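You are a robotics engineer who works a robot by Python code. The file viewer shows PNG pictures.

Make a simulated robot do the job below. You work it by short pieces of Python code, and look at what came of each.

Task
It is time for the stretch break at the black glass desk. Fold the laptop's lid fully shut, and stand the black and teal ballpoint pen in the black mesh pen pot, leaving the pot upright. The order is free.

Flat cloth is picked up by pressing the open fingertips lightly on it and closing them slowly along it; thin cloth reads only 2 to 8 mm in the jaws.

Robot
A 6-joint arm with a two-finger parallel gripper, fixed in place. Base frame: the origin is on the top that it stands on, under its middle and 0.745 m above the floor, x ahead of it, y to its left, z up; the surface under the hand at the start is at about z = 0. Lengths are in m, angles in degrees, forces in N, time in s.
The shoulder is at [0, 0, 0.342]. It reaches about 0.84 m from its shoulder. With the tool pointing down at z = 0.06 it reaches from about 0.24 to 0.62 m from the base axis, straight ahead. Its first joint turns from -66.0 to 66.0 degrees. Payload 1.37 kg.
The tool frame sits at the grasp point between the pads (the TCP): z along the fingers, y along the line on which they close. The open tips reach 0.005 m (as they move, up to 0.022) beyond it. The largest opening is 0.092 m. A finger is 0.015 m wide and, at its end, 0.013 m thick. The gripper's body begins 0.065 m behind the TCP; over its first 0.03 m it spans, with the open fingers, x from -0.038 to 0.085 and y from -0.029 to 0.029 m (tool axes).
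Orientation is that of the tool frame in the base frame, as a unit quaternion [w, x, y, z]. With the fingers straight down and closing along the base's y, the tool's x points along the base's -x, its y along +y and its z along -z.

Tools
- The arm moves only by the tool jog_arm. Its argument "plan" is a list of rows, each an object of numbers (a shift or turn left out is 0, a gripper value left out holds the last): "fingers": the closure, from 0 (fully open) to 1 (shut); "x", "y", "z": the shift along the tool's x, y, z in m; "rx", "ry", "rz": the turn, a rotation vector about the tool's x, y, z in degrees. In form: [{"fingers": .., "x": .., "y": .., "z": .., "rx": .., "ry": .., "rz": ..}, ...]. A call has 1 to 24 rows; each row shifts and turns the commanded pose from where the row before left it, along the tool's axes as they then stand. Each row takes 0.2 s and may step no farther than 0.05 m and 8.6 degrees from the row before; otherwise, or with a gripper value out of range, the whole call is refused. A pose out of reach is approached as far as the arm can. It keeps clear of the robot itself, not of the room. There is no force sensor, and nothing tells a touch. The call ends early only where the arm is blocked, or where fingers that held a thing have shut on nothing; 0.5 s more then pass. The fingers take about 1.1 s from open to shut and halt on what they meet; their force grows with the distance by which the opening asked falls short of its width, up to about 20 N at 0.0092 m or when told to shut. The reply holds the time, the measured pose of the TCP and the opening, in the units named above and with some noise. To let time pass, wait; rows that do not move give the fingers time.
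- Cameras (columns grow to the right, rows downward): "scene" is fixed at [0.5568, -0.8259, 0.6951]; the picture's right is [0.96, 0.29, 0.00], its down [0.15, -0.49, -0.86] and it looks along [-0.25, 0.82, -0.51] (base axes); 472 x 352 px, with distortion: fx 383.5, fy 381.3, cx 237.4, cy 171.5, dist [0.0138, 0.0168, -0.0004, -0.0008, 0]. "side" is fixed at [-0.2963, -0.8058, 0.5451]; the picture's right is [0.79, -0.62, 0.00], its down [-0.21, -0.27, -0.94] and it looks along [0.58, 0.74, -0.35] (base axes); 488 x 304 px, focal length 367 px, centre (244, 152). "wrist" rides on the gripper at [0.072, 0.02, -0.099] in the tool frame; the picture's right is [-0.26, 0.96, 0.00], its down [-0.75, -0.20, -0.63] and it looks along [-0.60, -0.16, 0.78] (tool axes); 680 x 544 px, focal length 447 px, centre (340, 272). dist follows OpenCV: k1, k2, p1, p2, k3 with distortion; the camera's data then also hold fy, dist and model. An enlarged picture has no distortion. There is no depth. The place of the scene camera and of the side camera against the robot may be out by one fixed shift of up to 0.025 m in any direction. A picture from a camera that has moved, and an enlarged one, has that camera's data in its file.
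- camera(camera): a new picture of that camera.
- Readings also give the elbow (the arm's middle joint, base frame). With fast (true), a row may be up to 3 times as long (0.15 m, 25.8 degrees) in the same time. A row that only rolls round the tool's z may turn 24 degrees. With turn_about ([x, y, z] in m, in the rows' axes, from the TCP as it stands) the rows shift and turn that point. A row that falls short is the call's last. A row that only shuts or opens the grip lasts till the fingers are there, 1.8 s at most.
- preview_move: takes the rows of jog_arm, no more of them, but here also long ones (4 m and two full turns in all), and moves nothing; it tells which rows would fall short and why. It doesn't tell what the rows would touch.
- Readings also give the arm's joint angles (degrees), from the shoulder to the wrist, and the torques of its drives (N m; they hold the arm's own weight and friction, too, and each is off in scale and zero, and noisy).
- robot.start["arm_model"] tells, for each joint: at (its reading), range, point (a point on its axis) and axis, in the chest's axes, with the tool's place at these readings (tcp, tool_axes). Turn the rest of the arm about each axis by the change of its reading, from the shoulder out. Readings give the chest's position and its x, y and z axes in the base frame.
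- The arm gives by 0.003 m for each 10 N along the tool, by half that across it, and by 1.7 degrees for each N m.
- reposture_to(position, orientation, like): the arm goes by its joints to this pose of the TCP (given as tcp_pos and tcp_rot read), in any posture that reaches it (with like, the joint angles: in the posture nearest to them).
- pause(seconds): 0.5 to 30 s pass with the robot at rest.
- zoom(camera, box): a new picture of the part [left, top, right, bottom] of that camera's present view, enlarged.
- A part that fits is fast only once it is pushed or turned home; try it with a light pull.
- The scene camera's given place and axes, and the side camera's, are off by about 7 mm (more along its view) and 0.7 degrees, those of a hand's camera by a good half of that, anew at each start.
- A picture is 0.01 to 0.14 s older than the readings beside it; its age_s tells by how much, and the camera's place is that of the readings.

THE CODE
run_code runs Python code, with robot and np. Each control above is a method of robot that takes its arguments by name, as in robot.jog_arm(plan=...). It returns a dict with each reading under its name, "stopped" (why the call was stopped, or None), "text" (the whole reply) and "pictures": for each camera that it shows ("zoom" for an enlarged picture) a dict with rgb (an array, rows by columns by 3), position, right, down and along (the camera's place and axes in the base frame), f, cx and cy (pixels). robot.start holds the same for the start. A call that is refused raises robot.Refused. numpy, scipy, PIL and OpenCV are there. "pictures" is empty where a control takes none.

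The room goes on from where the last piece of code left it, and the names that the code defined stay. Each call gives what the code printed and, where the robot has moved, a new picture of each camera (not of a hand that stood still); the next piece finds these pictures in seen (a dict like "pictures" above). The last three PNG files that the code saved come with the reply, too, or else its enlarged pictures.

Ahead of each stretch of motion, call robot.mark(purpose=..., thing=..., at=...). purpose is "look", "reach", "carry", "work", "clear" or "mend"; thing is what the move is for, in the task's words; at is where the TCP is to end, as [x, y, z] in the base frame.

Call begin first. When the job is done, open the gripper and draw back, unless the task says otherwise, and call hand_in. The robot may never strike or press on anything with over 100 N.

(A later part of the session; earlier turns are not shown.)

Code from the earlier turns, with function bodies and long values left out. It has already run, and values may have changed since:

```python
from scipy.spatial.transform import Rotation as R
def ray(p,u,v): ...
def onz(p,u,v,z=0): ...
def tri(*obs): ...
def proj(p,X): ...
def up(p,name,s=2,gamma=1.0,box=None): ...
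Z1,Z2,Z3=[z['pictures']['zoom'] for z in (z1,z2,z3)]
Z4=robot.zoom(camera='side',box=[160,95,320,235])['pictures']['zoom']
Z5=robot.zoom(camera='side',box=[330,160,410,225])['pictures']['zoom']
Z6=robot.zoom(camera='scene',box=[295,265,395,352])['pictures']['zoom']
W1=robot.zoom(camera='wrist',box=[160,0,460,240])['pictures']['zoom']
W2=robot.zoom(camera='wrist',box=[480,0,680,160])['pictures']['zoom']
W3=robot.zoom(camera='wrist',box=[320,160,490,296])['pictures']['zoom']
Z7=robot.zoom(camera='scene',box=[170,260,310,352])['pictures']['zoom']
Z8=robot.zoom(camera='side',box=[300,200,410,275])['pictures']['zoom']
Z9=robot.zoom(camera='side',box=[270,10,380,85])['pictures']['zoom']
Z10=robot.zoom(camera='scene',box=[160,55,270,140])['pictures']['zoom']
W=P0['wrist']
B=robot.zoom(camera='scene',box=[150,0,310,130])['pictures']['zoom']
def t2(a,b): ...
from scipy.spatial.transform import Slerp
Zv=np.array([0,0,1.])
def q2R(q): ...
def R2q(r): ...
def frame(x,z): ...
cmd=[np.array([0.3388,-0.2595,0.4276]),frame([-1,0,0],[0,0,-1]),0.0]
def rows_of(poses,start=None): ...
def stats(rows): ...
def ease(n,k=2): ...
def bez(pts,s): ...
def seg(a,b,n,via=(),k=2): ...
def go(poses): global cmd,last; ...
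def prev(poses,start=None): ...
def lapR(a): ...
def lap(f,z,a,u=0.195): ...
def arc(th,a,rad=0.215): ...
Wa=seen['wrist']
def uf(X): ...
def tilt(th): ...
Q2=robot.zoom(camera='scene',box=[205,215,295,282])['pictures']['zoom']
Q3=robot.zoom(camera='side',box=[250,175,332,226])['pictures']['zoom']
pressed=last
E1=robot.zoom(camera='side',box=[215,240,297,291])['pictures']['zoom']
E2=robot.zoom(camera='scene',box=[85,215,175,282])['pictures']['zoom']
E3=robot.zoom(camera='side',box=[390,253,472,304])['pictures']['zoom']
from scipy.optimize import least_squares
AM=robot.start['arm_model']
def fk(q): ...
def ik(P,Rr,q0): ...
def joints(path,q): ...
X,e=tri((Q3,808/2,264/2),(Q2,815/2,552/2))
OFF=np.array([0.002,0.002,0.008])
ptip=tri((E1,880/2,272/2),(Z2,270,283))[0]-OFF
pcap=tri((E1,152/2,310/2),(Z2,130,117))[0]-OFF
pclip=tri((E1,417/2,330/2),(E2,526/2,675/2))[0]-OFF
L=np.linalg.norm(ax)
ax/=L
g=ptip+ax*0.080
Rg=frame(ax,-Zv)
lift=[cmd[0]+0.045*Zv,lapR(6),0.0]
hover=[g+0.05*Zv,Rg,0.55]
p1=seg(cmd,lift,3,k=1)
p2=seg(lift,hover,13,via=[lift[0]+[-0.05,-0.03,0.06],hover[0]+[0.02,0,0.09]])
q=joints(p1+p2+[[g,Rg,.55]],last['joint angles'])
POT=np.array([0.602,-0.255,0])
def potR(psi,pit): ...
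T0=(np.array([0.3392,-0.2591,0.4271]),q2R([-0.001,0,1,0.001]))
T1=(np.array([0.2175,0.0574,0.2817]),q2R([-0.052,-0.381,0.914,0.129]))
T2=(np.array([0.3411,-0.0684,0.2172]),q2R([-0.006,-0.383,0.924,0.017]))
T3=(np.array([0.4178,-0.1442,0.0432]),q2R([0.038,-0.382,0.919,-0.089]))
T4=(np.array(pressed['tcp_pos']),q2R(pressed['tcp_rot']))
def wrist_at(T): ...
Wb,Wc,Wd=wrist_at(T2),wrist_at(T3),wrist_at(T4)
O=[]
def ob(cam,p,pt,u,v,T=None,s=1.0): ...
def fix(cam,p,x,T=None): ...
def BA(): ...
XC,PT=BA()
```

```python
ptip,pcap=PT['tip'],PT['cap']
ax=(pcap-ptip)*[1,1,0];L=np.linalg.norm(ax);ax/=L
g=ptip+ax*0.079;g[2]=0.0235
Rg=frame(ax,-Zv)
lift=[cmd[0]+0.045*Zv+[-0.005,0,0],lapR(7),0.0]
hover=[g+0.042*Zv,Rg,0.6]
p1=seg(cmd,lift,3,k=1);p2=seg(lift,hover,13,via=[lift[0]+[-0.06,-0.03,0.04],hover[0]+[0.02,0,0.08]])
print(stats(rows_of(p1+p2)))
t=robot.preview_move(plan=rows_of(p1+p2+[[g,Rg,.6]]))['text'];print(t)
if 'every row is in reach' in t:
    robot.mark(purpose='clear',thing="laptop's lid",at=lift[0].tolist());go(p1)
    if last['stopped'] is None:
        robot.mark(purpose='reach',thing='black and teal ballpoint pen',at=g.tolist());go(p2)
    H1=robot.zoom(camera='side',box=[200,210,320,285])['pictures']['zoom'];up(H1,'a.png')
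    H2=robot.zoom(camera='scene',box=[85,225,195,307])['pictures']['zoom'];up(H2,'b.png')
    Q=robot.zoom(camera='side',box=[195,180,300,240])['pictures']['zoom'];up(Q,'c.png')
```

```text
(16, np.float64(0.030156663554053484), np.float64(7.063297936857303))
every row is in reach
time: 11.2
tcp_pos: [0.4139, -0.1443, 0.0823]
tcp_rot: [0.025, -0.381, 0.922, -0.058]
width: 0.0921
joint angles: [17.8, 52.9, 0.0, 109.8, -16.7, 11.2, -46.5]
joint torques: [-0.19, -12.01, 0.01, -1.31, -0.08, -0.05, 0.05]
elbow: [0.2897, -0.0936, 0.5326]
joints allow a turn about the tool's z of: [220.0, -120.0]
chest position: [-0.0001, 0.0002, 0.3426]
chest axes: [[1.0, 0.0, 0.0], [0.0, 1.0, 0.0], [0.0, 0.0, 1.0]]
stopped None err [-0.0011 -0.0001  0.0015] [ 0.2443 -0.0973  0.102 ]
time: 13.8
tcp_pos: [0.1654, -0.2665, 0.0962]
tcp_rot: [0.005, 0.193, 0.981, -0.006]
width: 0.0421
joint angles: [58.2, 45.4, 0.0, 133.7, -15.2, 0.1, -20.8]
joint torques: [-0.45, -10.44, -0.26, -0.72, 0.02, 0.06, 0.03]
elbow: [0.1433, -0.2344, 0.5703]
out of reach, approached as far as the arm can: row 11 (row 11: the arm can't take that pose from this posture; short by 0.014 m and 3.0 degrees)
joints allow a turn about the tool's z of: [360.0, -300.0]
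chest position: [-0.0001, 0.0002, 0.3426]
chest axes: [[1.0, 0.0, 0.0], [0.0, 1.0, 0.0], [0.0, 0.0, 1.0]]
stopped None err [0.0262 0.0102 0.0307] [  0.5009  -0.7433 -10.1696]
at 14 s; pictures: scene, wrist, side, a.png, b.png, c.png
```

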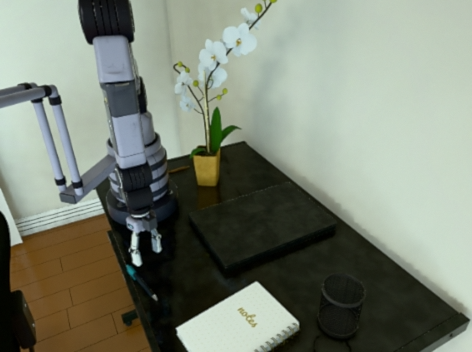

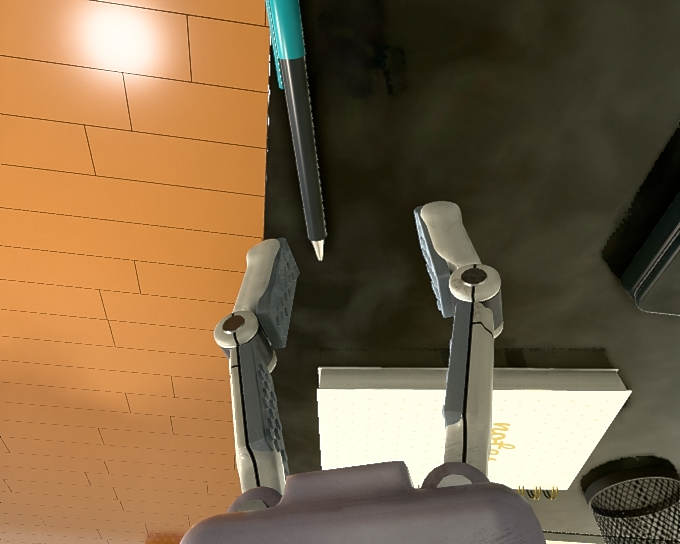

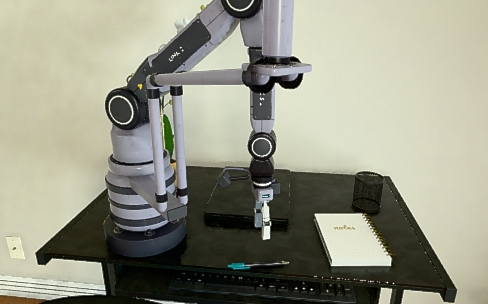

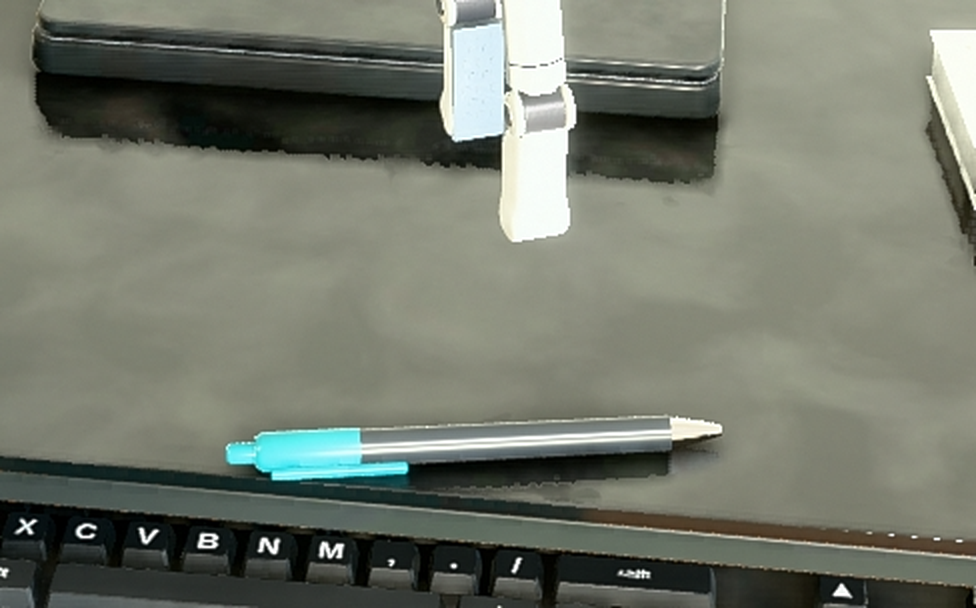

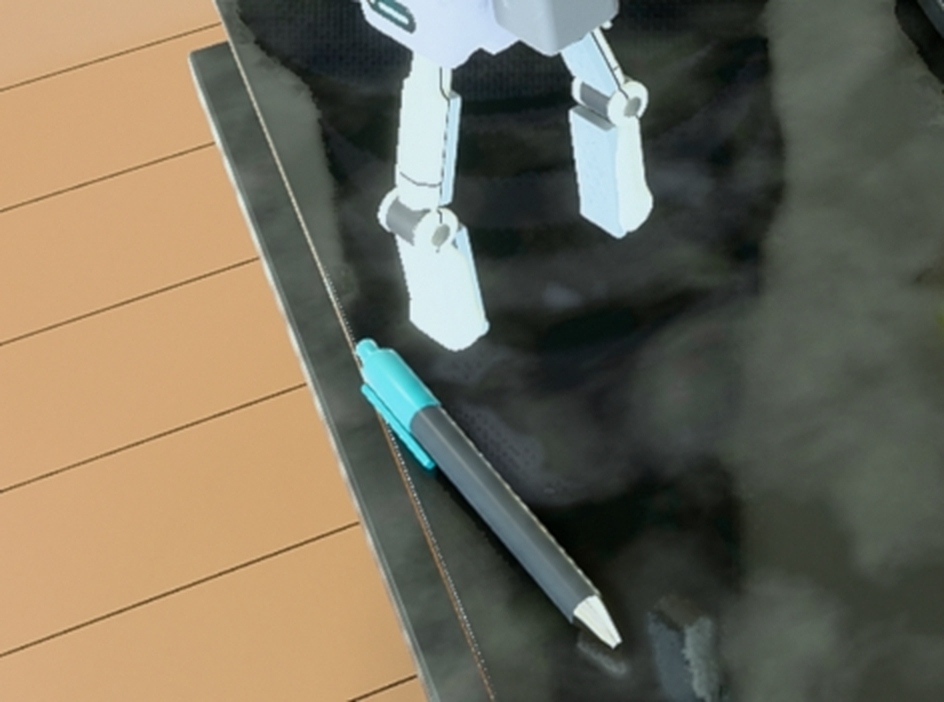

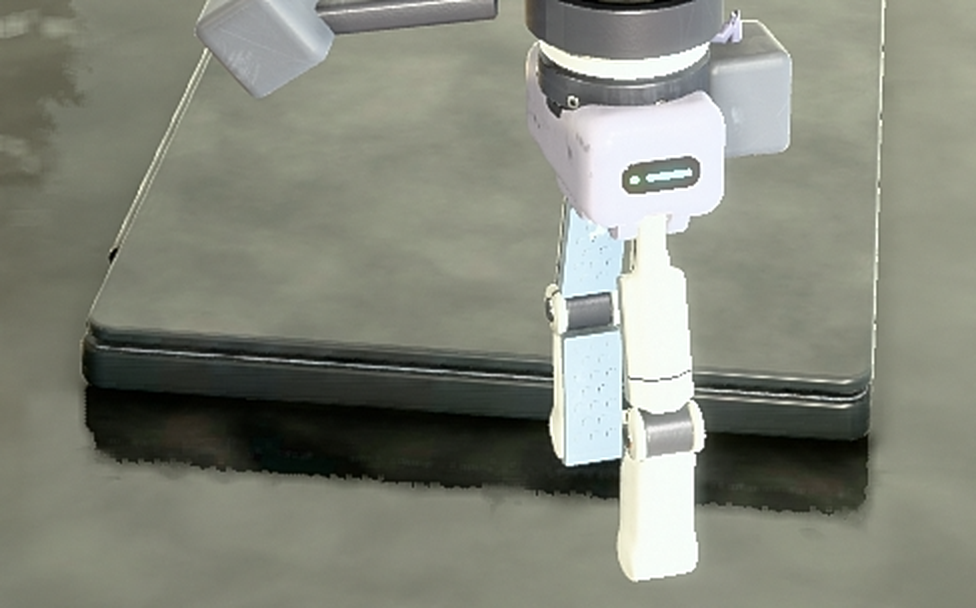

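```python
T5=(np.array(last['tcp_pos']),q2R(last['tcp_rot']));We=seen['wrist'];q5=last['joint angles']
cmd=[T5[0].copy(),T5[1],0.56]
print(fk(q5)[0],R2q(fk(q5)[1]))
Wz=robot.zoom(camera='wrist',box=[150,0,500,280])['pictures']['zoom']
for dz,n in ((0.03,3),(0.0,4),(0.0,3),(0.02,2)):
    pp=seg(cmd,[g+dz*Zv,Rg,0.6],n,via=[g+0.06*Zv],k=0);print(dz,n,stats(rows_of(pp)));prev(pp);joints(pp,q5)
up(Wz,'a.png',gamma=0.8)
```

```text
[ 0.1655 -0.2671  0.0969] [np.float64(0.004621126542610007), np.float64(0.19245187958939458), np.float64(0.9812811326097537), np.float64(-0.005315826944646729)]
0.03 3 (3, np.float64(0.018077570198176605), np.float64(3.403004539567418))
every row is in reach
[ 0.151 -0.272  0.086] [ 61.  47.   0. 134.   0.  -2. -36.]
[ 0.142 -0.276  0.071] [ 63.  50.   0. 133.   0.  -4. -34.]
[ 0.139 -0.277  0.054] [ 63.  54.  -0. 132.  -0.  -5. -31.]
0.0 4 (4, np.float64(0.020532680895603565), np.float64(2.552253404675563))
every row is in reach
[ 0.151 -0.272  0.083] [ 61.  48.   0. 134.   0.  -2. -36.]
[ 0.143 -0.275  0.064] [ 62.  52.   0. 133.   0.  -5. -35.]
[ 0.14  -0.276  0.044] [ 63.  55.   0. 131.   0.  -7. -33.]
[ 0.139 -0.277  0.024] [ 63.  59.   0. 130.  -0.  -9. -31.]
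0.0 3 (3, np.float64(0.027364123182079106), np.float64(3.403004539567418))
every row is in reach
[ 0.148 -0.273  0.077] [ 62.  49.   0. 133.   0.  -3. -36.]
[ 0.141 -0.276  0.051] [ 63.  54.   0. 132.   0.  -6. -34.]
[ 0.139 -0.277  0.024] [ 63.  59.   0. 130.  -0.  -9. -31.]
0.02 2 (2, np.float64(0.03151978988530166), np.float64(5.1045068093511174))
every row is in reach
[ 0.145 -0.275  0.074] [ 62.  50.   0. 133.   0.  -3. -35.]
[ 0.139 -0.277  0.044] [ 63.  55.   0. 131.  -0.  -7. -31.]
at 14 s; pictures: scene, wrist, side, a.png
```

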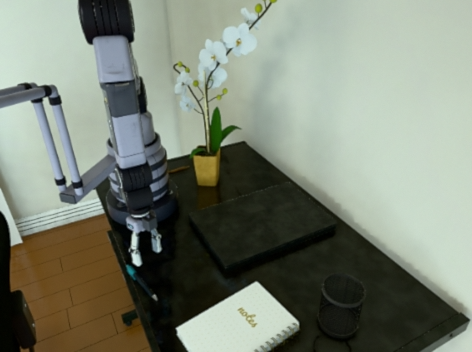

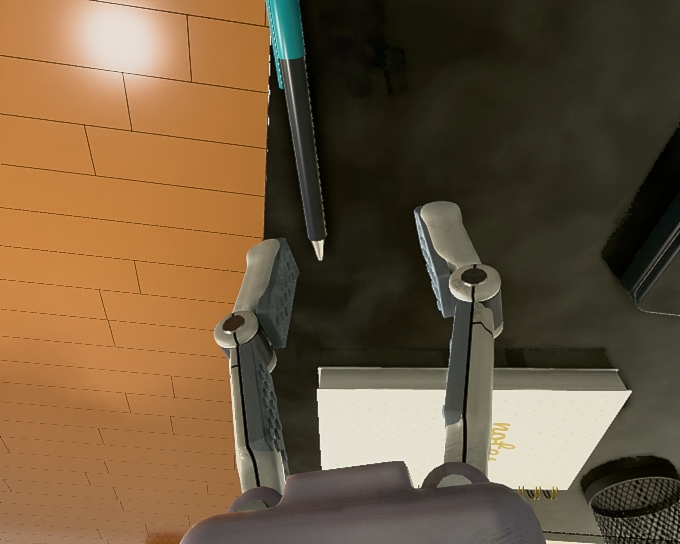

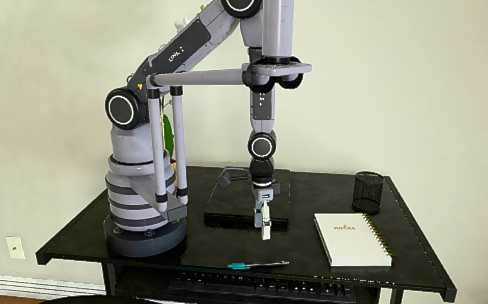

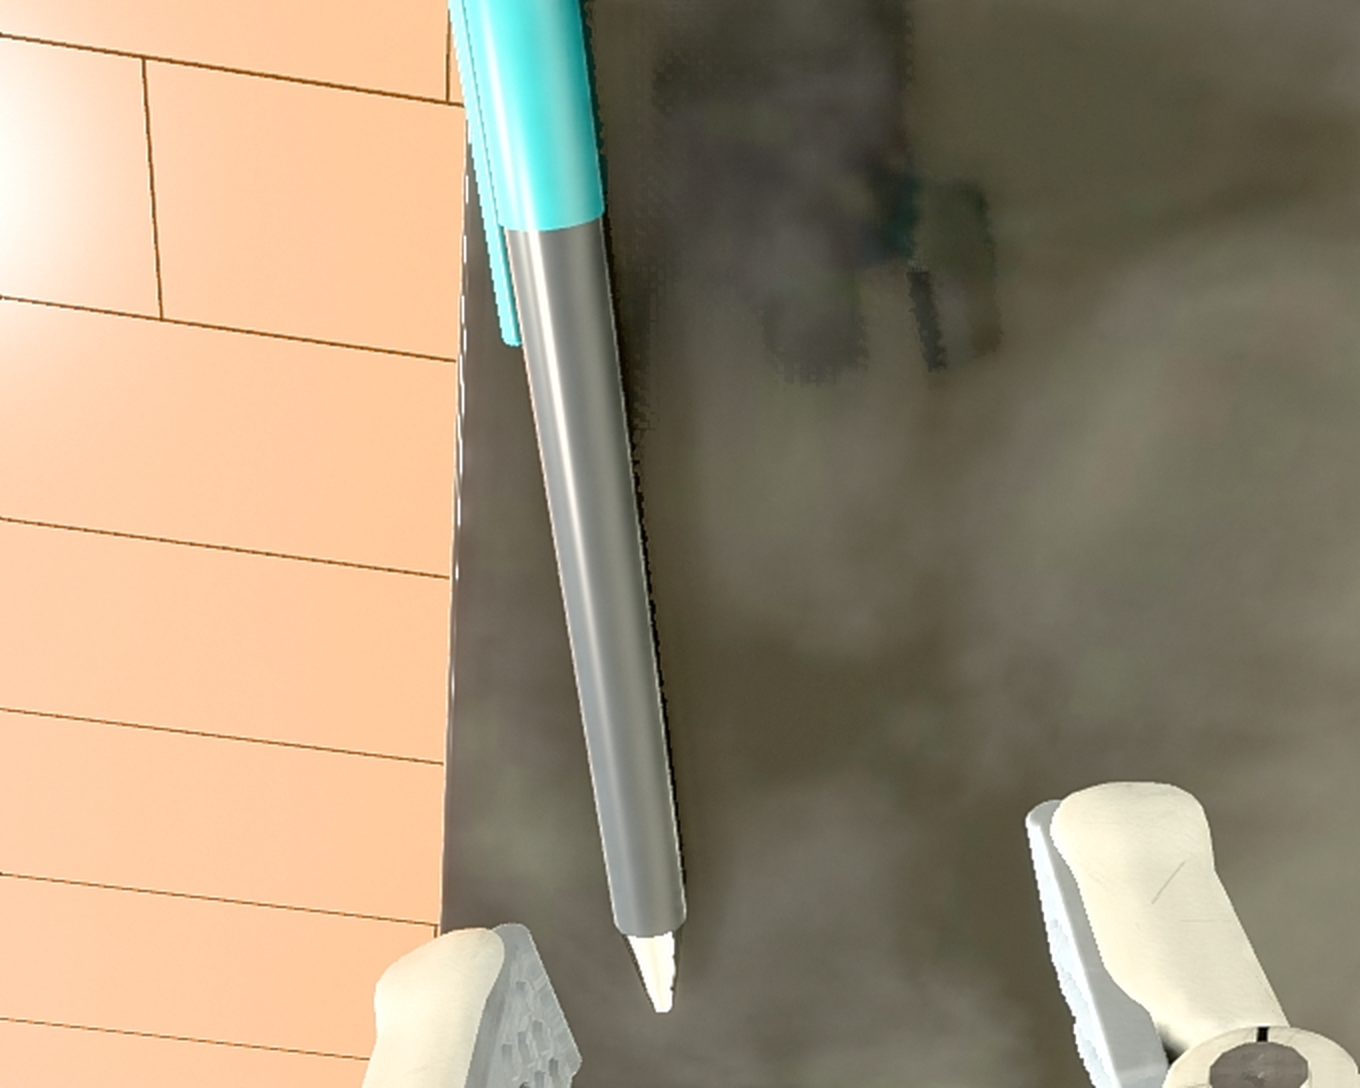

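```python
ob('wrist',Wz,'tip',331.5,505,T5,2);ob('wrist',We,'C',317,389,T5,1.5);ob('wrist',We,'A',631,391,T5,2)
ob('wrist',Wz,'clip',256,171,T5,2);ob('side',E1,'clip',208.5,165);ob('scene',E2,'clip',263,337,s=1.5)
ob('wrist',Wz,'ring',276.5,108.5,T5,3);ob('side',E1,'ring',174,149.5,s=1.5);ob('scene',H2,'ring',213,211,s=2)
ob('wrist',We,('pin2',1,1),474,275.5,T5,2);ob('wrist',We,('pin2',1,-1),234,322.5,T5,2)
ob('scene',H2,('pin2',-1,1),316,51,T5,1);ob('scene',H2,('pin2',-1,-1),220.5,116,T5,1)
ob('side',Q,('pin2',1,1),276,156,T5,1.5);ob('side',Q,('pin2',1,-1),314,218,T5,1.5)
ob('side',Q,('pad2',1,1),283,232.5,T5,1);ob('scene',H2,('pad2',-1,1),309,118.5,T5,1.5);ob('scene',H2,('pad2',1,1),291,107.5,T5,1.5)
def BA():
    names=sorted({o[3] for o in O if isinstance(o[3],str)})
    x0=np.r_[np.zeros(21),0.009,0.055,-0.035,0.005,0.015,np.concatenate([tri(*[(o[1],o[4],o[5]) for o in O if o[3]==n])[0] for n in names])]
    def res(x):
        r=[]
        for cam,p,T,pt,u,v,s in O:
            if isinstance(pt,str): j=26+3*names.index(pt);X=x[j:j+3]
            else:
                dy,dz=(0.025,x[25]) if pt[0][-1]=='2' else (0,0)
                X=T[0]+T[1].apply([pt[1]*x[21],pt[2]*(x[22]-dy),x[23]+dz] if pt[0][:3]=='pin' else [pt[1]*.007,pt[2]*(.046-dy),x[24]+dz])
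            r+=list((proj(fix(cam,p,x,T),X)-[u,v])/s)
        sg=np.r_[[.005]*3,[.009]*3,[.005]*3,[.009]*3,[.003]*3,[.005]*3,[.013]*3]
        return np.r_[r,x[:21]/sg,(x[24]-.005)/.002]
    sol=least_squares(res,x0,loss='soft_l1',x_scale=0.001);x=sol.x
    print('scene',x[:3]+x[18:21],np.degrees(x[3:6]),'\nside',x[6:9]+x[18:21],np.degrees(x[9:12]),'\nwrist',x[12:15],np.degrees(x[15:18]),'\nfinger',x[21:26])
    r=res(x)[:2*len(O)].reshape(-1,2);print('rms',np.sqrt((r**2).mean()),[(o[0],o[3],np.round(e,1)) for o,e in zip(O,r) if abs(e).max()>2])
    PT={n:x[26+3*i:29+3*i] for i,n in enumerate(names)};print(PT);return x,PT
XC,PT=BA()
Wf=fix('wrist',Wz,XC,T5)
for px in [(331.5,505),(325,460),(276.5,108.5)]: print(onz(Wf,*px,0.005))
print('dia',np.linalg.norm(onz(Wf,270,230,.005)-onz(Wf,316,224,.005)))
```

```text
scene [-0.0145  0.0118 -0.0189] [-0.4483  0.4618 -0.1185] 
side [-0.008  -0.0003 -0.0113] [-0.2918 -0.1298  0.2359] 
wrist [ 0.0087  0.     -0.003 ] [0.4006 0.7266 0.1444] 
finger [ 0.0083  0.0558 -0.0335  0.0055  0.0143]
rms 0.7357040850959584 [('wrist', 'A', array([2.5, 0.7])), ('wrist', 'p2', array([ 2.4, -0. ])), ('wrist', 'p2', array([-2.9, -0. ])), ('wrist', 'p3', array([ 2.6, -0. ]))]
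{'A': array([ 0.4025, -0.2178,  0.0177]), 'B': array([ 0.5104, -0.299 ,  0.0179]), 'C': array([ 0.2796, -0.3809,  0.0181]), 'cap': array([ 0.0882, -0.2431,  0.0047]), 'clip': array([ 0.1271, -0.2755,  0.0018]), 'p1': array([ 0.3954, -0.1039,  0.0153]), 'p2': array([ 0.4702, -0.0283,  0.0141]), 'p3': array([0.4225, 0.0216, 0.0127]), 'p4': array([ 0.3479, -0.0533,  0.0121]), 'pot': array([ 0.5856, -0.2591,  0.0949]), 'ring': array([ 0.1201, -0.2632,  0.0046]), 'tip': array([ 0.2061, -0.3187,  0.0047]), 'web': array([0.2402, 0.1304, 0.2357])}
[ 0.2062 -0.3186  0.005 ]
[ 0.1935 -0.3105  0.005 ]
[ 0.1204 -0.2631  0.005 ]
dia 0.010385753696499299
at 14 s; pictures: none, as the robot has not moved
```

```python
ptip=PT['tip'];ax=(PT['cap']-ptip)*[1,1,0];L=np.linalg.norm(ax);ax/=L
g=ptip+ax*0.0803;g[2]=0.023
Rg=frame(ax,-Zv)
robot.mark(purpose='reach',thing='black and teal ballpoint pen',at=g.tolist())
go(seg(cmd,[g+0.022*Zv,Rg,0.68],3,via=[g+0.06*Zv],k=0));
```

```text
time: 14.9
tcp_pos: [0.1408, -0.2748, 0.0456]
tcp_rot: [0.001, 0.28, 0.96, -0.001]
width: 0.0292
joint angles: [62.9, 55.0, 0.0, 131.8, 0.6, -6.9, -31.1]
joint torques: [0.21, -9.68, -0.37, -0.17, 0.13, -0.08, -0.03]
elbow: [0.1434, -0.2762, 0.5222]
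joints allow a turn about the tool's z of: [200.0, -140.0]
chest position: [-0.0001, 0.0002, 0.3426]
chest axes: [[1.0, 0.0, 0.0], [0.0, 1.0, 0.0], [0.0, 0.0, 1.0]]
stopped None err [0.0023 0.0006 0.0006] [ 0.0777 -0.1422 -0.1458]
at 15 s; pictures: scene, wrist, side
```

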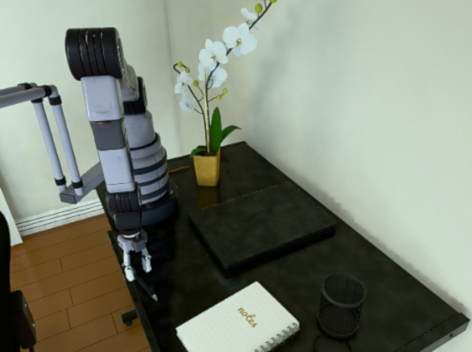

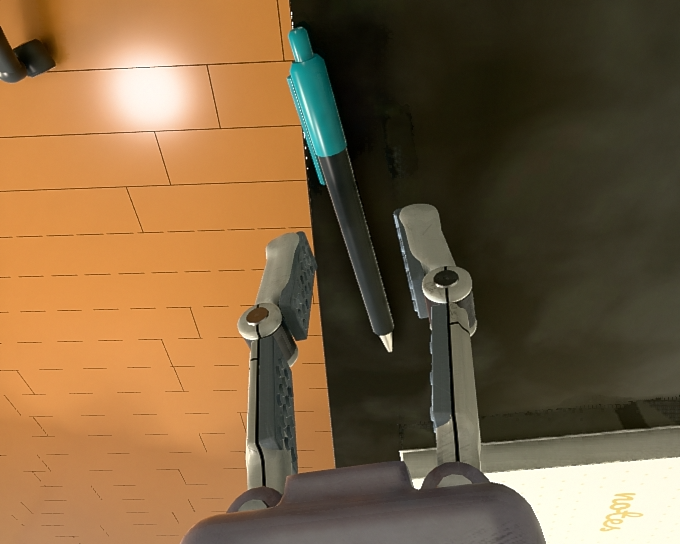

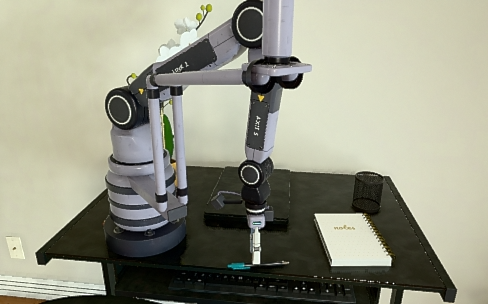

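```python
def Tnow(): return (np.array(last['tcp_pos']),q2R(last['tcp_rot']))
T6=Tnow();Wf=fix('wrist',seen['wrist'],XC,T6)
loc=[T6[1].inv().apply(onz(Wf,*px,z)-T6[0]) for px,z in [((390.5,351),.005),((333,150),.005),((298,28),.005),((322,184),.002)]]
print(loc)
dy=np.interp(0,[loc[0][0],loc[1][0]],[loc[0][1],loc[1][1]]);dx=np.clip(loc[3][0]-0.0100,-.002,.002)
print(dx,dy)
tgt=[cmd[0]+Rg.apply([dx,dy,0])-(T6[0][2]-0.023)*Zv,Rg,0.68]
if abs(dy)<0.004:
    go(seg(cmd,tgt,2))
    H1=robot.zoom(camera='side',box=[215,235,297,286])['pictures']['zoom'];up(H1,'a.png')
    H2=robot.zoom(camera='scene',box=[100,250,180,310])['pictures']['zoom'];up(H2,'b.png')
```

```text
[array([-0.0774, -0.0022,  0.0408]), array([ 0.0239, -0.0014,  0.0405]), array([ 0.0611, -0.0011,  0.0405]), array([ 0.0115, -0.009 ,  0.0436])]
0.0015008399740884318 -0.0015997691812064674
time: 15.8
tcp_pos: [0.1369, -0.2757, 0.0225]
tcp_rot: [0.0, 0.279, 0.96, -0.001]
width: 0.0292
joint angles: [63.4, 59.0, 0.0, 130.2, 0.4, -9.4, -31.5]
joint torques: [-0.19, -10.38, -0.1, 0.69, 0.1, -0.11, 0.06]
elbow: [0.1437, -0.2884, 0.4978]
joints allow a turn about the tool's z of: [200.0, -140.0]
chest position: [-0.0001, 0.0002, 0.3426]
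chest axes: [[1.0, 0.0, 0.0], [0.0, 1.0, 0.0], [0.0, 0.0, 1.0]]
stopped None err [0.0005 0.0002 0.0001] [ 0.11   -0.0322 -0.2559]
at 16 s; pictures: scene, wrist, side, a.png, b.png
```

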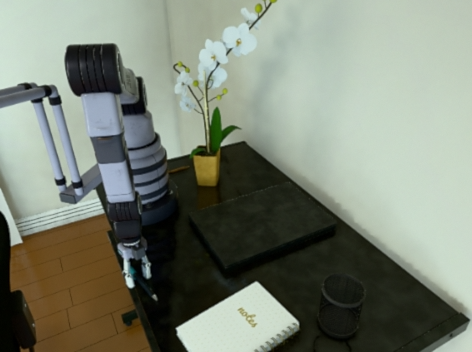

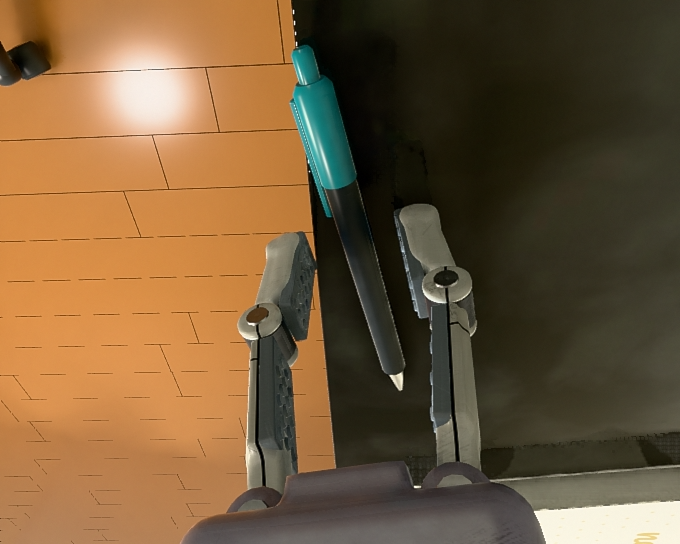

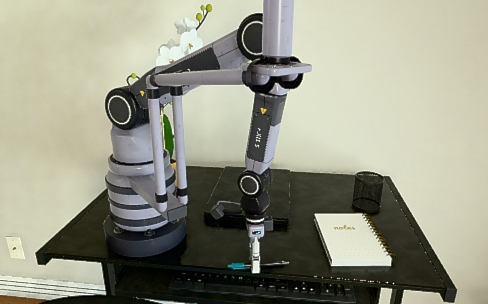

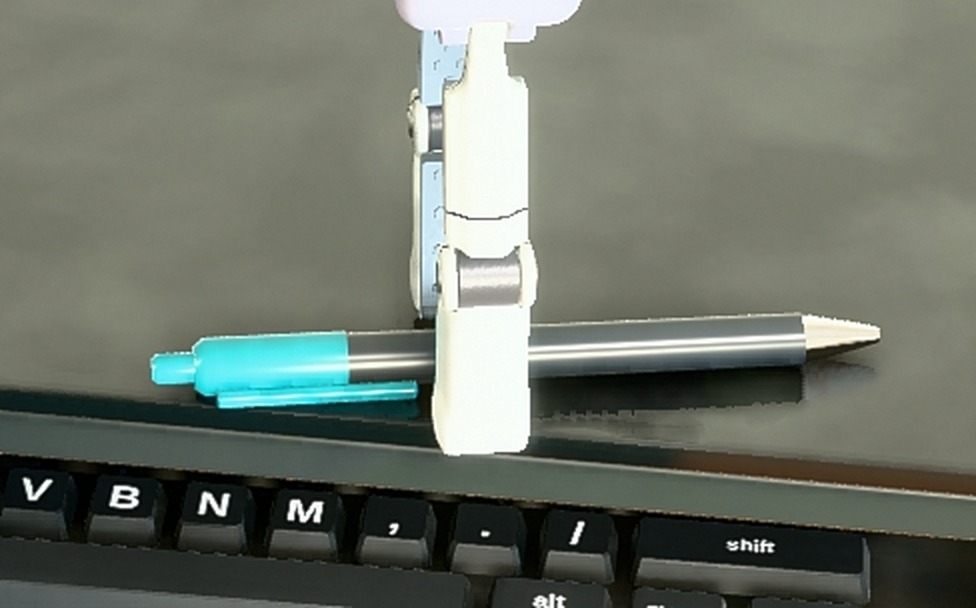

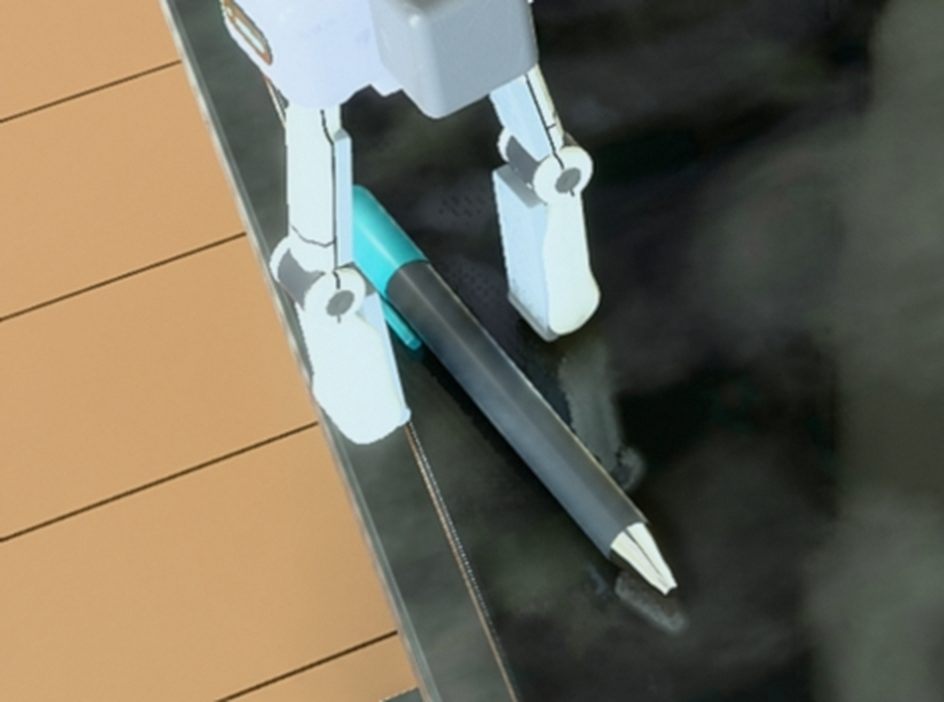

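```python
last=robot.jog_arm(plan=[{'fingers':1.0}]);cmd[2]=1.0;print(last['text'])
H1=robot.zoom(camera='side',box=[215,235,297,286])['pictures']['zoom'];up(H1,'a.png')
H2=robot.zoom(camera='scene',box=[100,250,180,310])['pictures']['zoom'];up(H2,'b.png')
# pot size
for cam,p,pts in [('side',Z5,[(349,148),(623,178),(445,104),(530,209)]),('scene',Z6,[(289,170),(640,228),(430,64),(500,323)])]:
    pf=fix(cam,p,XC);print([np.round(onz(pf,a/2,b/2,0.095)-PT['pot'],4) for a,b in pts],[round(np.linalg.norm(onz(pf,a/2,b/2,0.095)-PT['pot']),4) for a,b in pts])
print(tri((fix('side',Z5,XC),226,204),(fix('scene',Z6,XC),208.5,217.5)))
```

```text
time: 16.5
tcp_pos: [0.1369, -0.2756, 0.0224]
tcp_rot: [0.0, 0.279, 0.96, -0.001]
width: 0.0101
joint angles: [63.4, 59.0, 0.0, 130.2, 0.5, -9.4, -31.5]
joint torques: [-0.16, -10.26, -0.23, 0.19, 0.01, -0.05, 0.03]
elbow: [0.1462, -0.2875, 0.5003]
joints allow a turn about the tool's z of: [200.0, -140.0]
chest position: [-0.0001, 0.0002, 0.3426]
chest axes: [[1.0, 0.0, 0.0], [0.0, 1.0, 0.0], [0.0, 0.0, 1.0]]
[array([-0.0276,  0.0308,  0.0001]), array([ 0.0211, -0.0342,  0.0001]), array([0.0265, 0.0336, 0.0001]), array([-0.0216, -0.0301,  0.0001])] [np.float64(0.0414), np.float64(0.0402), np.float64(0.0428), np.float64(0.037)]
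[array([-0.0409, -0.0049,  0.0001]), array([0.0409, 0.0001, 0.0001]), array([-0.0104,  0.0398,  0.0001]), array([ 0.0104, -0.0375,  0.0001])] [np.float64(0.0412), np.float64(0.0409), np.float64(0.0412), np.float64(0.0389)]
(array([ 0.5855, -0.2595,  0.0071]), [np.float64(0.0005381496729324002), np.float64(0.000538149672932245)])
at 17 s; pictures: scene, wrist, side, a.png, b.png
```

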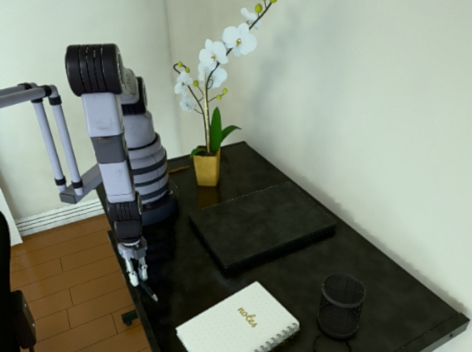

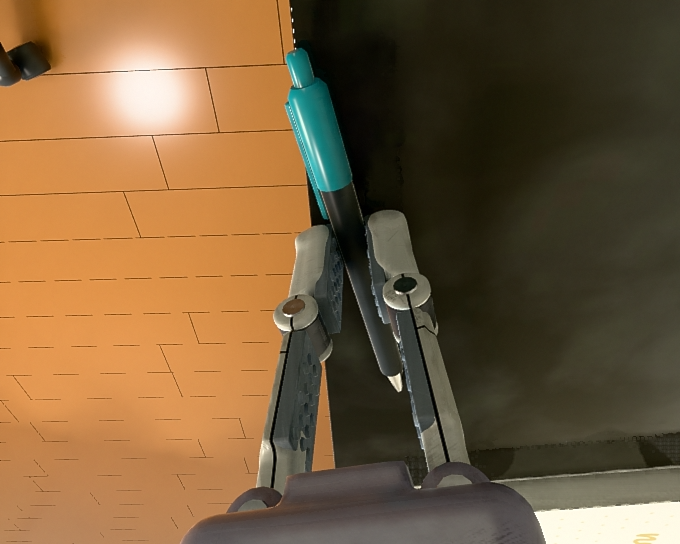

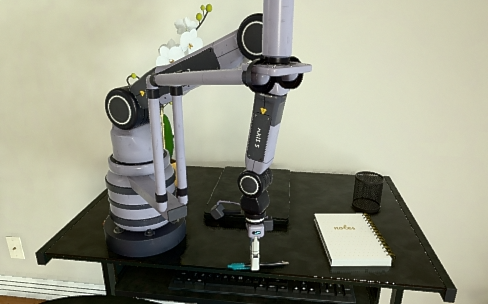

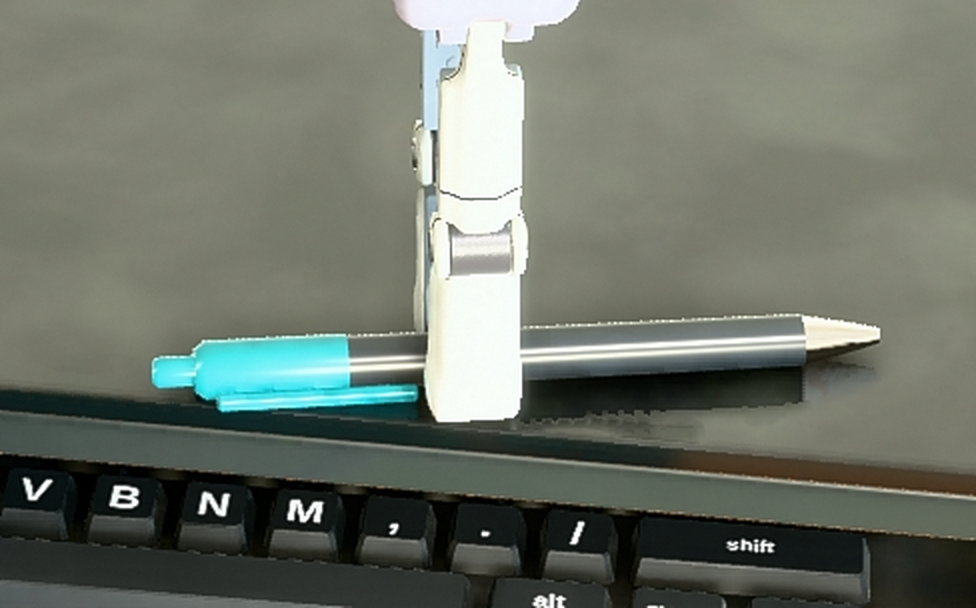

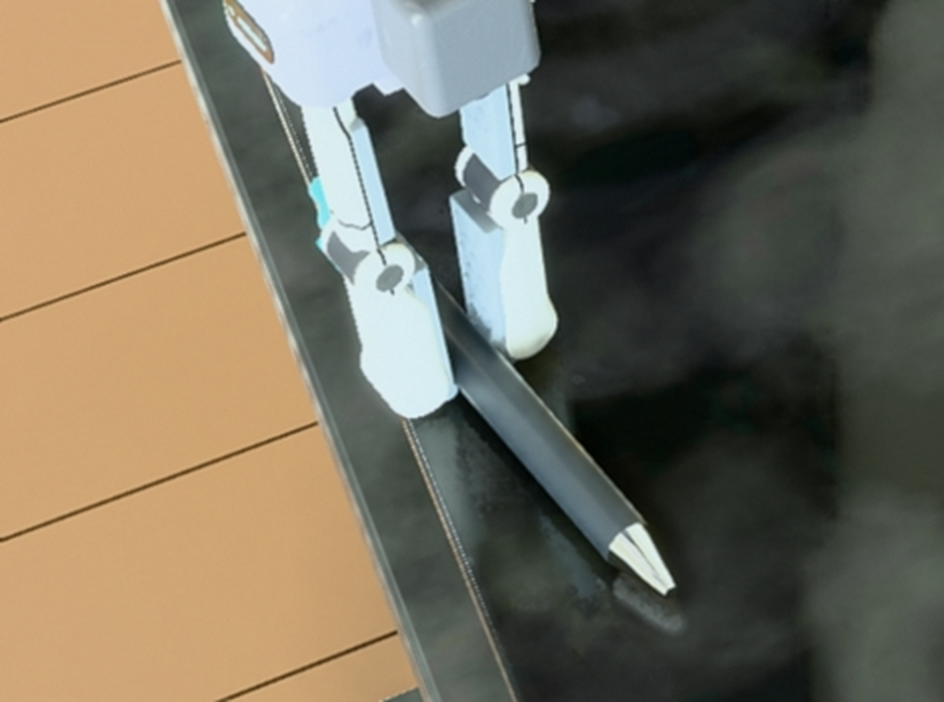

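```python
POT=np.array([0.5857,-0.259,0]);GP=np.array([0,0,0.0175]);PTIP=np.array([-0.0815,0,0.0175])
qg=np.array(last['joint angles'])
def potpose(psi,pit,dh,z,gr=1.0):
    Rp,h=potR(psi,pit);return [POT+dh*h+z*Zv-Rp.apply(GP),Rp,gr]
for psi,q0 in [(-60,[11,61,0,81,-108,46,-40]),(-70,[11,61,0,81,-108,46,-40]),(15,[35,61,0,81,-60,-46,140]),(25,[35,61,0,81,-60,-46,140])]:
    print(psi);joints([potpose(psi,22,0.02,0.2),potpose(psi,22,0.018,0.085)],q0)
for psi in (20,-60):
    ov=potpose(psi,22,0.018,0.195)
    n=24;s=ease(n,1);Ps=bez([cmd[0],cmd[0]+[0.0,0,0.17],ov[0]+[-0.15,0,0.03],ov[0]],s)
    v=np.array([0,0.3,0.7]+[1]*19+[0.7,0.3]);sr=np.clip(np.cumsum(v)/v.sum(),0,1)
    sl=Slerp([0,1],R.concatenate([cmd[1],ov[1]]))
    pp=[[Ps[i],sl(sr[i]),1.0] for i in range(n)]
    print(psi,stats(rows_of(pp)));joints(pp,qg)
```

```text
-60
[ 0.588 -0.262  0.207] [  12.   60.   -0.   86. -114.   49.  -34.]
[ 0.587 -0.261  0.092] [  12.   75.   -0.   78. -119.   52.  -25.]
-70
[ 0.587 -0.263  0.207] [ 10.  63.  -0.  78. -99.  54. -42.]
[ 0.586 -0.261  0.092] [  10.   78.   -0.   70. -103.   56.  -34.]
15
[ 0.589 -0.258  0.207] [ 36.  61.  -0.  84. -70. -50. 216.]
[ 0.587 -0.259  0.092] [ 36.  76.   0.  76. -65. -53. 207.]
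25
[ 0.589 -0.257  0.207] [ 38.  64.  -0.  76. -85. -56. 224.]
[ 0.587 -0.258  0.092] [ 38.  79.   0.  67. -81. -57. 216.]
20 (24, np.float64(0.023433016497506405), np.float64(6.516470742152196))
[ 0.137 -0.276  0.034] [ 64.  57.  -0. 131.  -0.  -8. -31.]
[ 0.141 -0.276  0.057] [ 63.  53.   0. 132. -11.  -3. -18.]
[ 0.149 -0.275  0.079] [  63.   49.   -0.  130. -147.   -4.  122.]
[ 0.161 -0.275  0.099] [  63.   46.   -0.  128. -157.  -13.  138.]
[ 0.176 -0.274  0.117] [  62.   44.   -0.  125. -157.  -21.  145.]
[ 0.193 -0.273  0.133] [  61.   43.   -0.  122. -156.  -28.  150.]
[ 0.212 -0.272  0.146] [  60.   42.   -0.  119. -154.  -35.  155.]
[ 0.233 -0.271  0.158] [  59.   42.   -0.  116. -151.  -40.  160.]
[ 0.254 -0.27   0.168] [  58.   43.   -0.  113. -148.  -45.  164.]
[ 0.276 -0.269  0.177] [  57.   43.   -0.  110. -144.  -49.  169.]
[ 0.298 -0.268  0.185] [  56.   44.    0.  107. -140.  -53.  174.]
[ 0.32  -0.266  0.191] [  55.   45.    0.  104. -136.  -55.  178.]
[ 0.343 -0.265  0.196] [  54.   47.    0.  102. -132.  -58.  183.]
[ 0.366 -0.264  0.201] [  53.   48.    0.  100. -127.  -59.  187.]
[ 0.389 -0.264  0.204] [  52.   49.    0.   98. -123.  -60.  191.]
[ 0.412 -0.263  0.207] [  50.   50.    0.   96. -118.  -61.  195.]
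[ 0.436 -0.262  0.209] [  49.   52.    0.   94. -112.  -61.  199.]
[ 0.459 -0.261  0.21 ] [  47.   53.    0.   92. -107.  -61.  202.]
[ 0.483 -0.26   0.211] [  46.   55.    0.   91. -101.  -60.  206.]
[ 0.506 -0.26   0.21 ] [ 44.  56.   0.  89. -95. -59. 209.]
[ 0.529 -0.259  0.209] [ 42.  58.   0.  87. -90. -57. 212.]
[ 0.553 -0.259  0.207] [ 40.  59.   0.  85. -83. -56. 215.]
[ 0.576 -0.258  0.204] [ 38.  61.   0.  82. -79. -54. 218.]
[ 0.587 -0.258  0.202] [ 37.  63.   0.  80. -78. -53. 220.]
-60 (24, np.float64(0.02339980460055898), np.float64(7.495594444552132))
[ 0.137 -0.276  0.034] [ 64.  57.   0. 131.  -0.  -8. -31.]
[ 0.141 -0.276  0.057] [ 62.  53.   0. 132.  12.  -6. -43.]
[ 0.149 -0.275  0.079] [ 59.  49.   0. 134.  49.  -5. -82.]
[ 0.161 -0.275  0.099] [  55.   45.    0.  134.   80.   -8. -114.]
[ 0.176 -0.274  0.117] [  50.   43.    0.  134.   93.  -12. -130.]
[ 0.193 -0.273  0.133] [  45.   41.    0.  133.  101.  -17. -139.]
[ 0.212 -0.272  0.146] [  41.   39.    0.  131.  104.  -21. -145.]
[ 0.232 -0.271  0.158] [  36.   39.    0.  129.  106.  -26. -150.]
[ 0.253 -0.27   0.168] [  32.   39.    0.  127.  107.  -30. -154.]
[ 0.275 -0.269  0.177] [  29.   39.    0.  125.  107.  -34. -158.]
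[ 0.297 -0.269  0.185] [  25.   40.    0.  122.  106.  -38. -162.]
[ 0.32  -0.268  0.191] [  22.   41.    0.  120.  104.  -42. -166.]
[ 0.343 -0.267  0.196] [  20.   42.    0.  117.  102.  -45. -169.]
[ 0.365 -0.266  0.201] [  18.   43.    0.  115.  100.  -47. -173.]
[ 0.389 -0.265  0.204] [  16.   45.    0.  112.   97.  -49. -177.]
[ 0.412 -0.264  0.207] [  15.   47.    0.  109.   93.  -51. -181.]
[ 0.435 -0.263  0.209] [  14.   48.    0.  107.   90.  -53. -185.]
[ 0.458 -0.263  0.21 ] [  13.   50.   -0.  104.   86.  -53. -189.]
[ 0.482 -0.262  0.211] [  12.   52.   -0.  101.   82.  -54. -193.]
[ 0.505 -0.262  0.21 ] [  12.   53.   -0.   99.   78.  -53. -198.]
[ 0.529 -0.261  0.209] [  12.   55.   -0.   96.   73.  -53. -202.]
[ 0.552 -0.261  0.207] [  12.   57.   -0.   93.   69.  -52. -206.]
[ 0.575 -0.261  0.204] [  12.   59.   -0.   88.   66.  -50. -211.]
[ 0.587 -0.261  0.202] [  12.   60.   -0.   86.   66.  -49. -213.]
at 17 s; pictures: none, as the robot has not moved
```

```python
PSI=-60
up1=[np.array([0.172,-0.273,0.128]),Rg,1.0]
p1=seg(cmd,up1,5,via=[cmd[0]+[0,0,0.07]],k=1)
ov=potpose(PSI,18,0.018,0.188)
p2=seg(up1,ov,23,via=[up1[0]+[0.07,0,0.07],ov[0]+[-0.12,0,0.035]],k=2)
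fin=potpose(PSI,24,0.017,0.083)
print(stats(rows_of(p1)),stats(rows_of(p2,up1)));joints(p1+p2[:4],qg)
print([np.round(P+r.apply(PTIP),3) for P,r,_ in p2[-7:]])
t=robot.preview_move(plan=rows_of(p1+p2[::2]+[fin]))['text'];print(t)
if 'every row is in reach' in t:
    robot.mark(purpose='carry',thing='black and teal ballpoint pen',at=fin[0].tolist())
    go(p1)
    if last['stopped'] is None and 'out of reach' not in last['text'] and last['width']>0.006 and last['joint angles'][5]>2 and abs(last['joint angles'][4])<30:
        go(p2)
        H1=robot.zoom(camera='side',box=[290,110,450,220])['pictures']['zoom'];up(H1,'a.png')
        H2=robot.zoom(camera='scene',box=[270,205,440,345])['pictures']['zoom'];up(H2,'b.png')
```

```text
(5, np.float64(0.02859417534597956), np.float64(0.0)) (23, np.float64(0.020589487655558073), np.float64(7.521904335441354))
[ 0.137 -0.276  0.037] [ 64.  57.  -0. 131.  -0.  -8. -31.]
[ 0.14  -0.276  0.065] [ 63.  51.  -0. 133.  -0.  -4. -30.]
[ 0.149 -0.275  0.092] [ 62.  46.  -0. 133.   0.   0. -29.]
[ 0.163 -0.274  0.117] [ 59.  42.  -0. 133.   0.   5. -27.]
[ 0.172 -0.273  0.128] [ 58.  40.  -0. 132.   0.   8. -25.]
[ 0.177 -0.273  0.133] [ 56.  39.  -0. 132. -10.   9. -16.]
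[ 0.188 -0.273  0.141] [ 53.  38.  -0. 131. -24.  11.  -3.]
[ 0.205 -0.272  0.152] [ 48.  37.  -0. 129. -36.  15.   8.]
[ 0.223 -0.272  0.162] [ 43.  36.  -0. 128. -43.  20.  13.]
[array([ 0.512, -0.239,  0.133]), array([ 0.526, -0.24 ,  0.129]), array([ 0.54 , -0.242,  0.125]), array([ 0.554, -0.245,  0.121]), array([ 0.568, -0.248,  0.116]), array([ 0.577, -0.251,  0.112]), array([ 0.582, -0.253,  0.11 ])]
every row is in reach
time: 18.0
tcp_pos: [0.175, -0.2748, 0.129]
tcp_rot: [0.0, 0.279, 0.96, -0.001]
width: 0.0095
joint angles: [57.6, 40.1, 0.0, 131.5, -0.6, 8.2, -24.5]
joint torques: [0.09, -9.37, -0.07, -0.82, 0.11, -0.07, 0.01]
elbow: [0.1341, -0.2165, 0.5962]
joints allow a turn about the tool's z of: [200.0, -150.0]
chest position: [-0.0001, 0.0002, 0.3426]
chest axes: [[1.0, 0.0, 0.0], [0.0, 1.0, 0.0], [0.0, 0.0, 1.0]]
stopped None err [ 0.003  -0.0018  0.001 ] [ 0.11   -0.0322 -0.2559]
time: 23.1
tcp_pos: [0.586, -0.2606, 0.1949]
tcp_rot: [0.291, 0.7, -0.404, 0.511]
width: 0.0095
joint angles: [11.6, 62.6, 0.0, 86.3, -118.5, 53.8, -28.2]
joint torques: [0.37, -14.66, -0.32, -2.43, -0.31, 0.69, 0.04]
elbow: [0.3246, -0.0674, 0.4791]
joints allow a turn about the tool's z of: [200.0, -140.0]
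chest position: [-0.0001, 0.0002, 0.3426]
chest axes: [[1.0, 0.0, 0.0], [0.0, 1.0, 0.0], [0.0, 0.0, 1.0]]
stopped None err [-0.0004 -0.0004  0.0015] [0.3319 0.0774 0.2233]
at 23 s; pictures: scene, wrist, side, a.png, b.png
```

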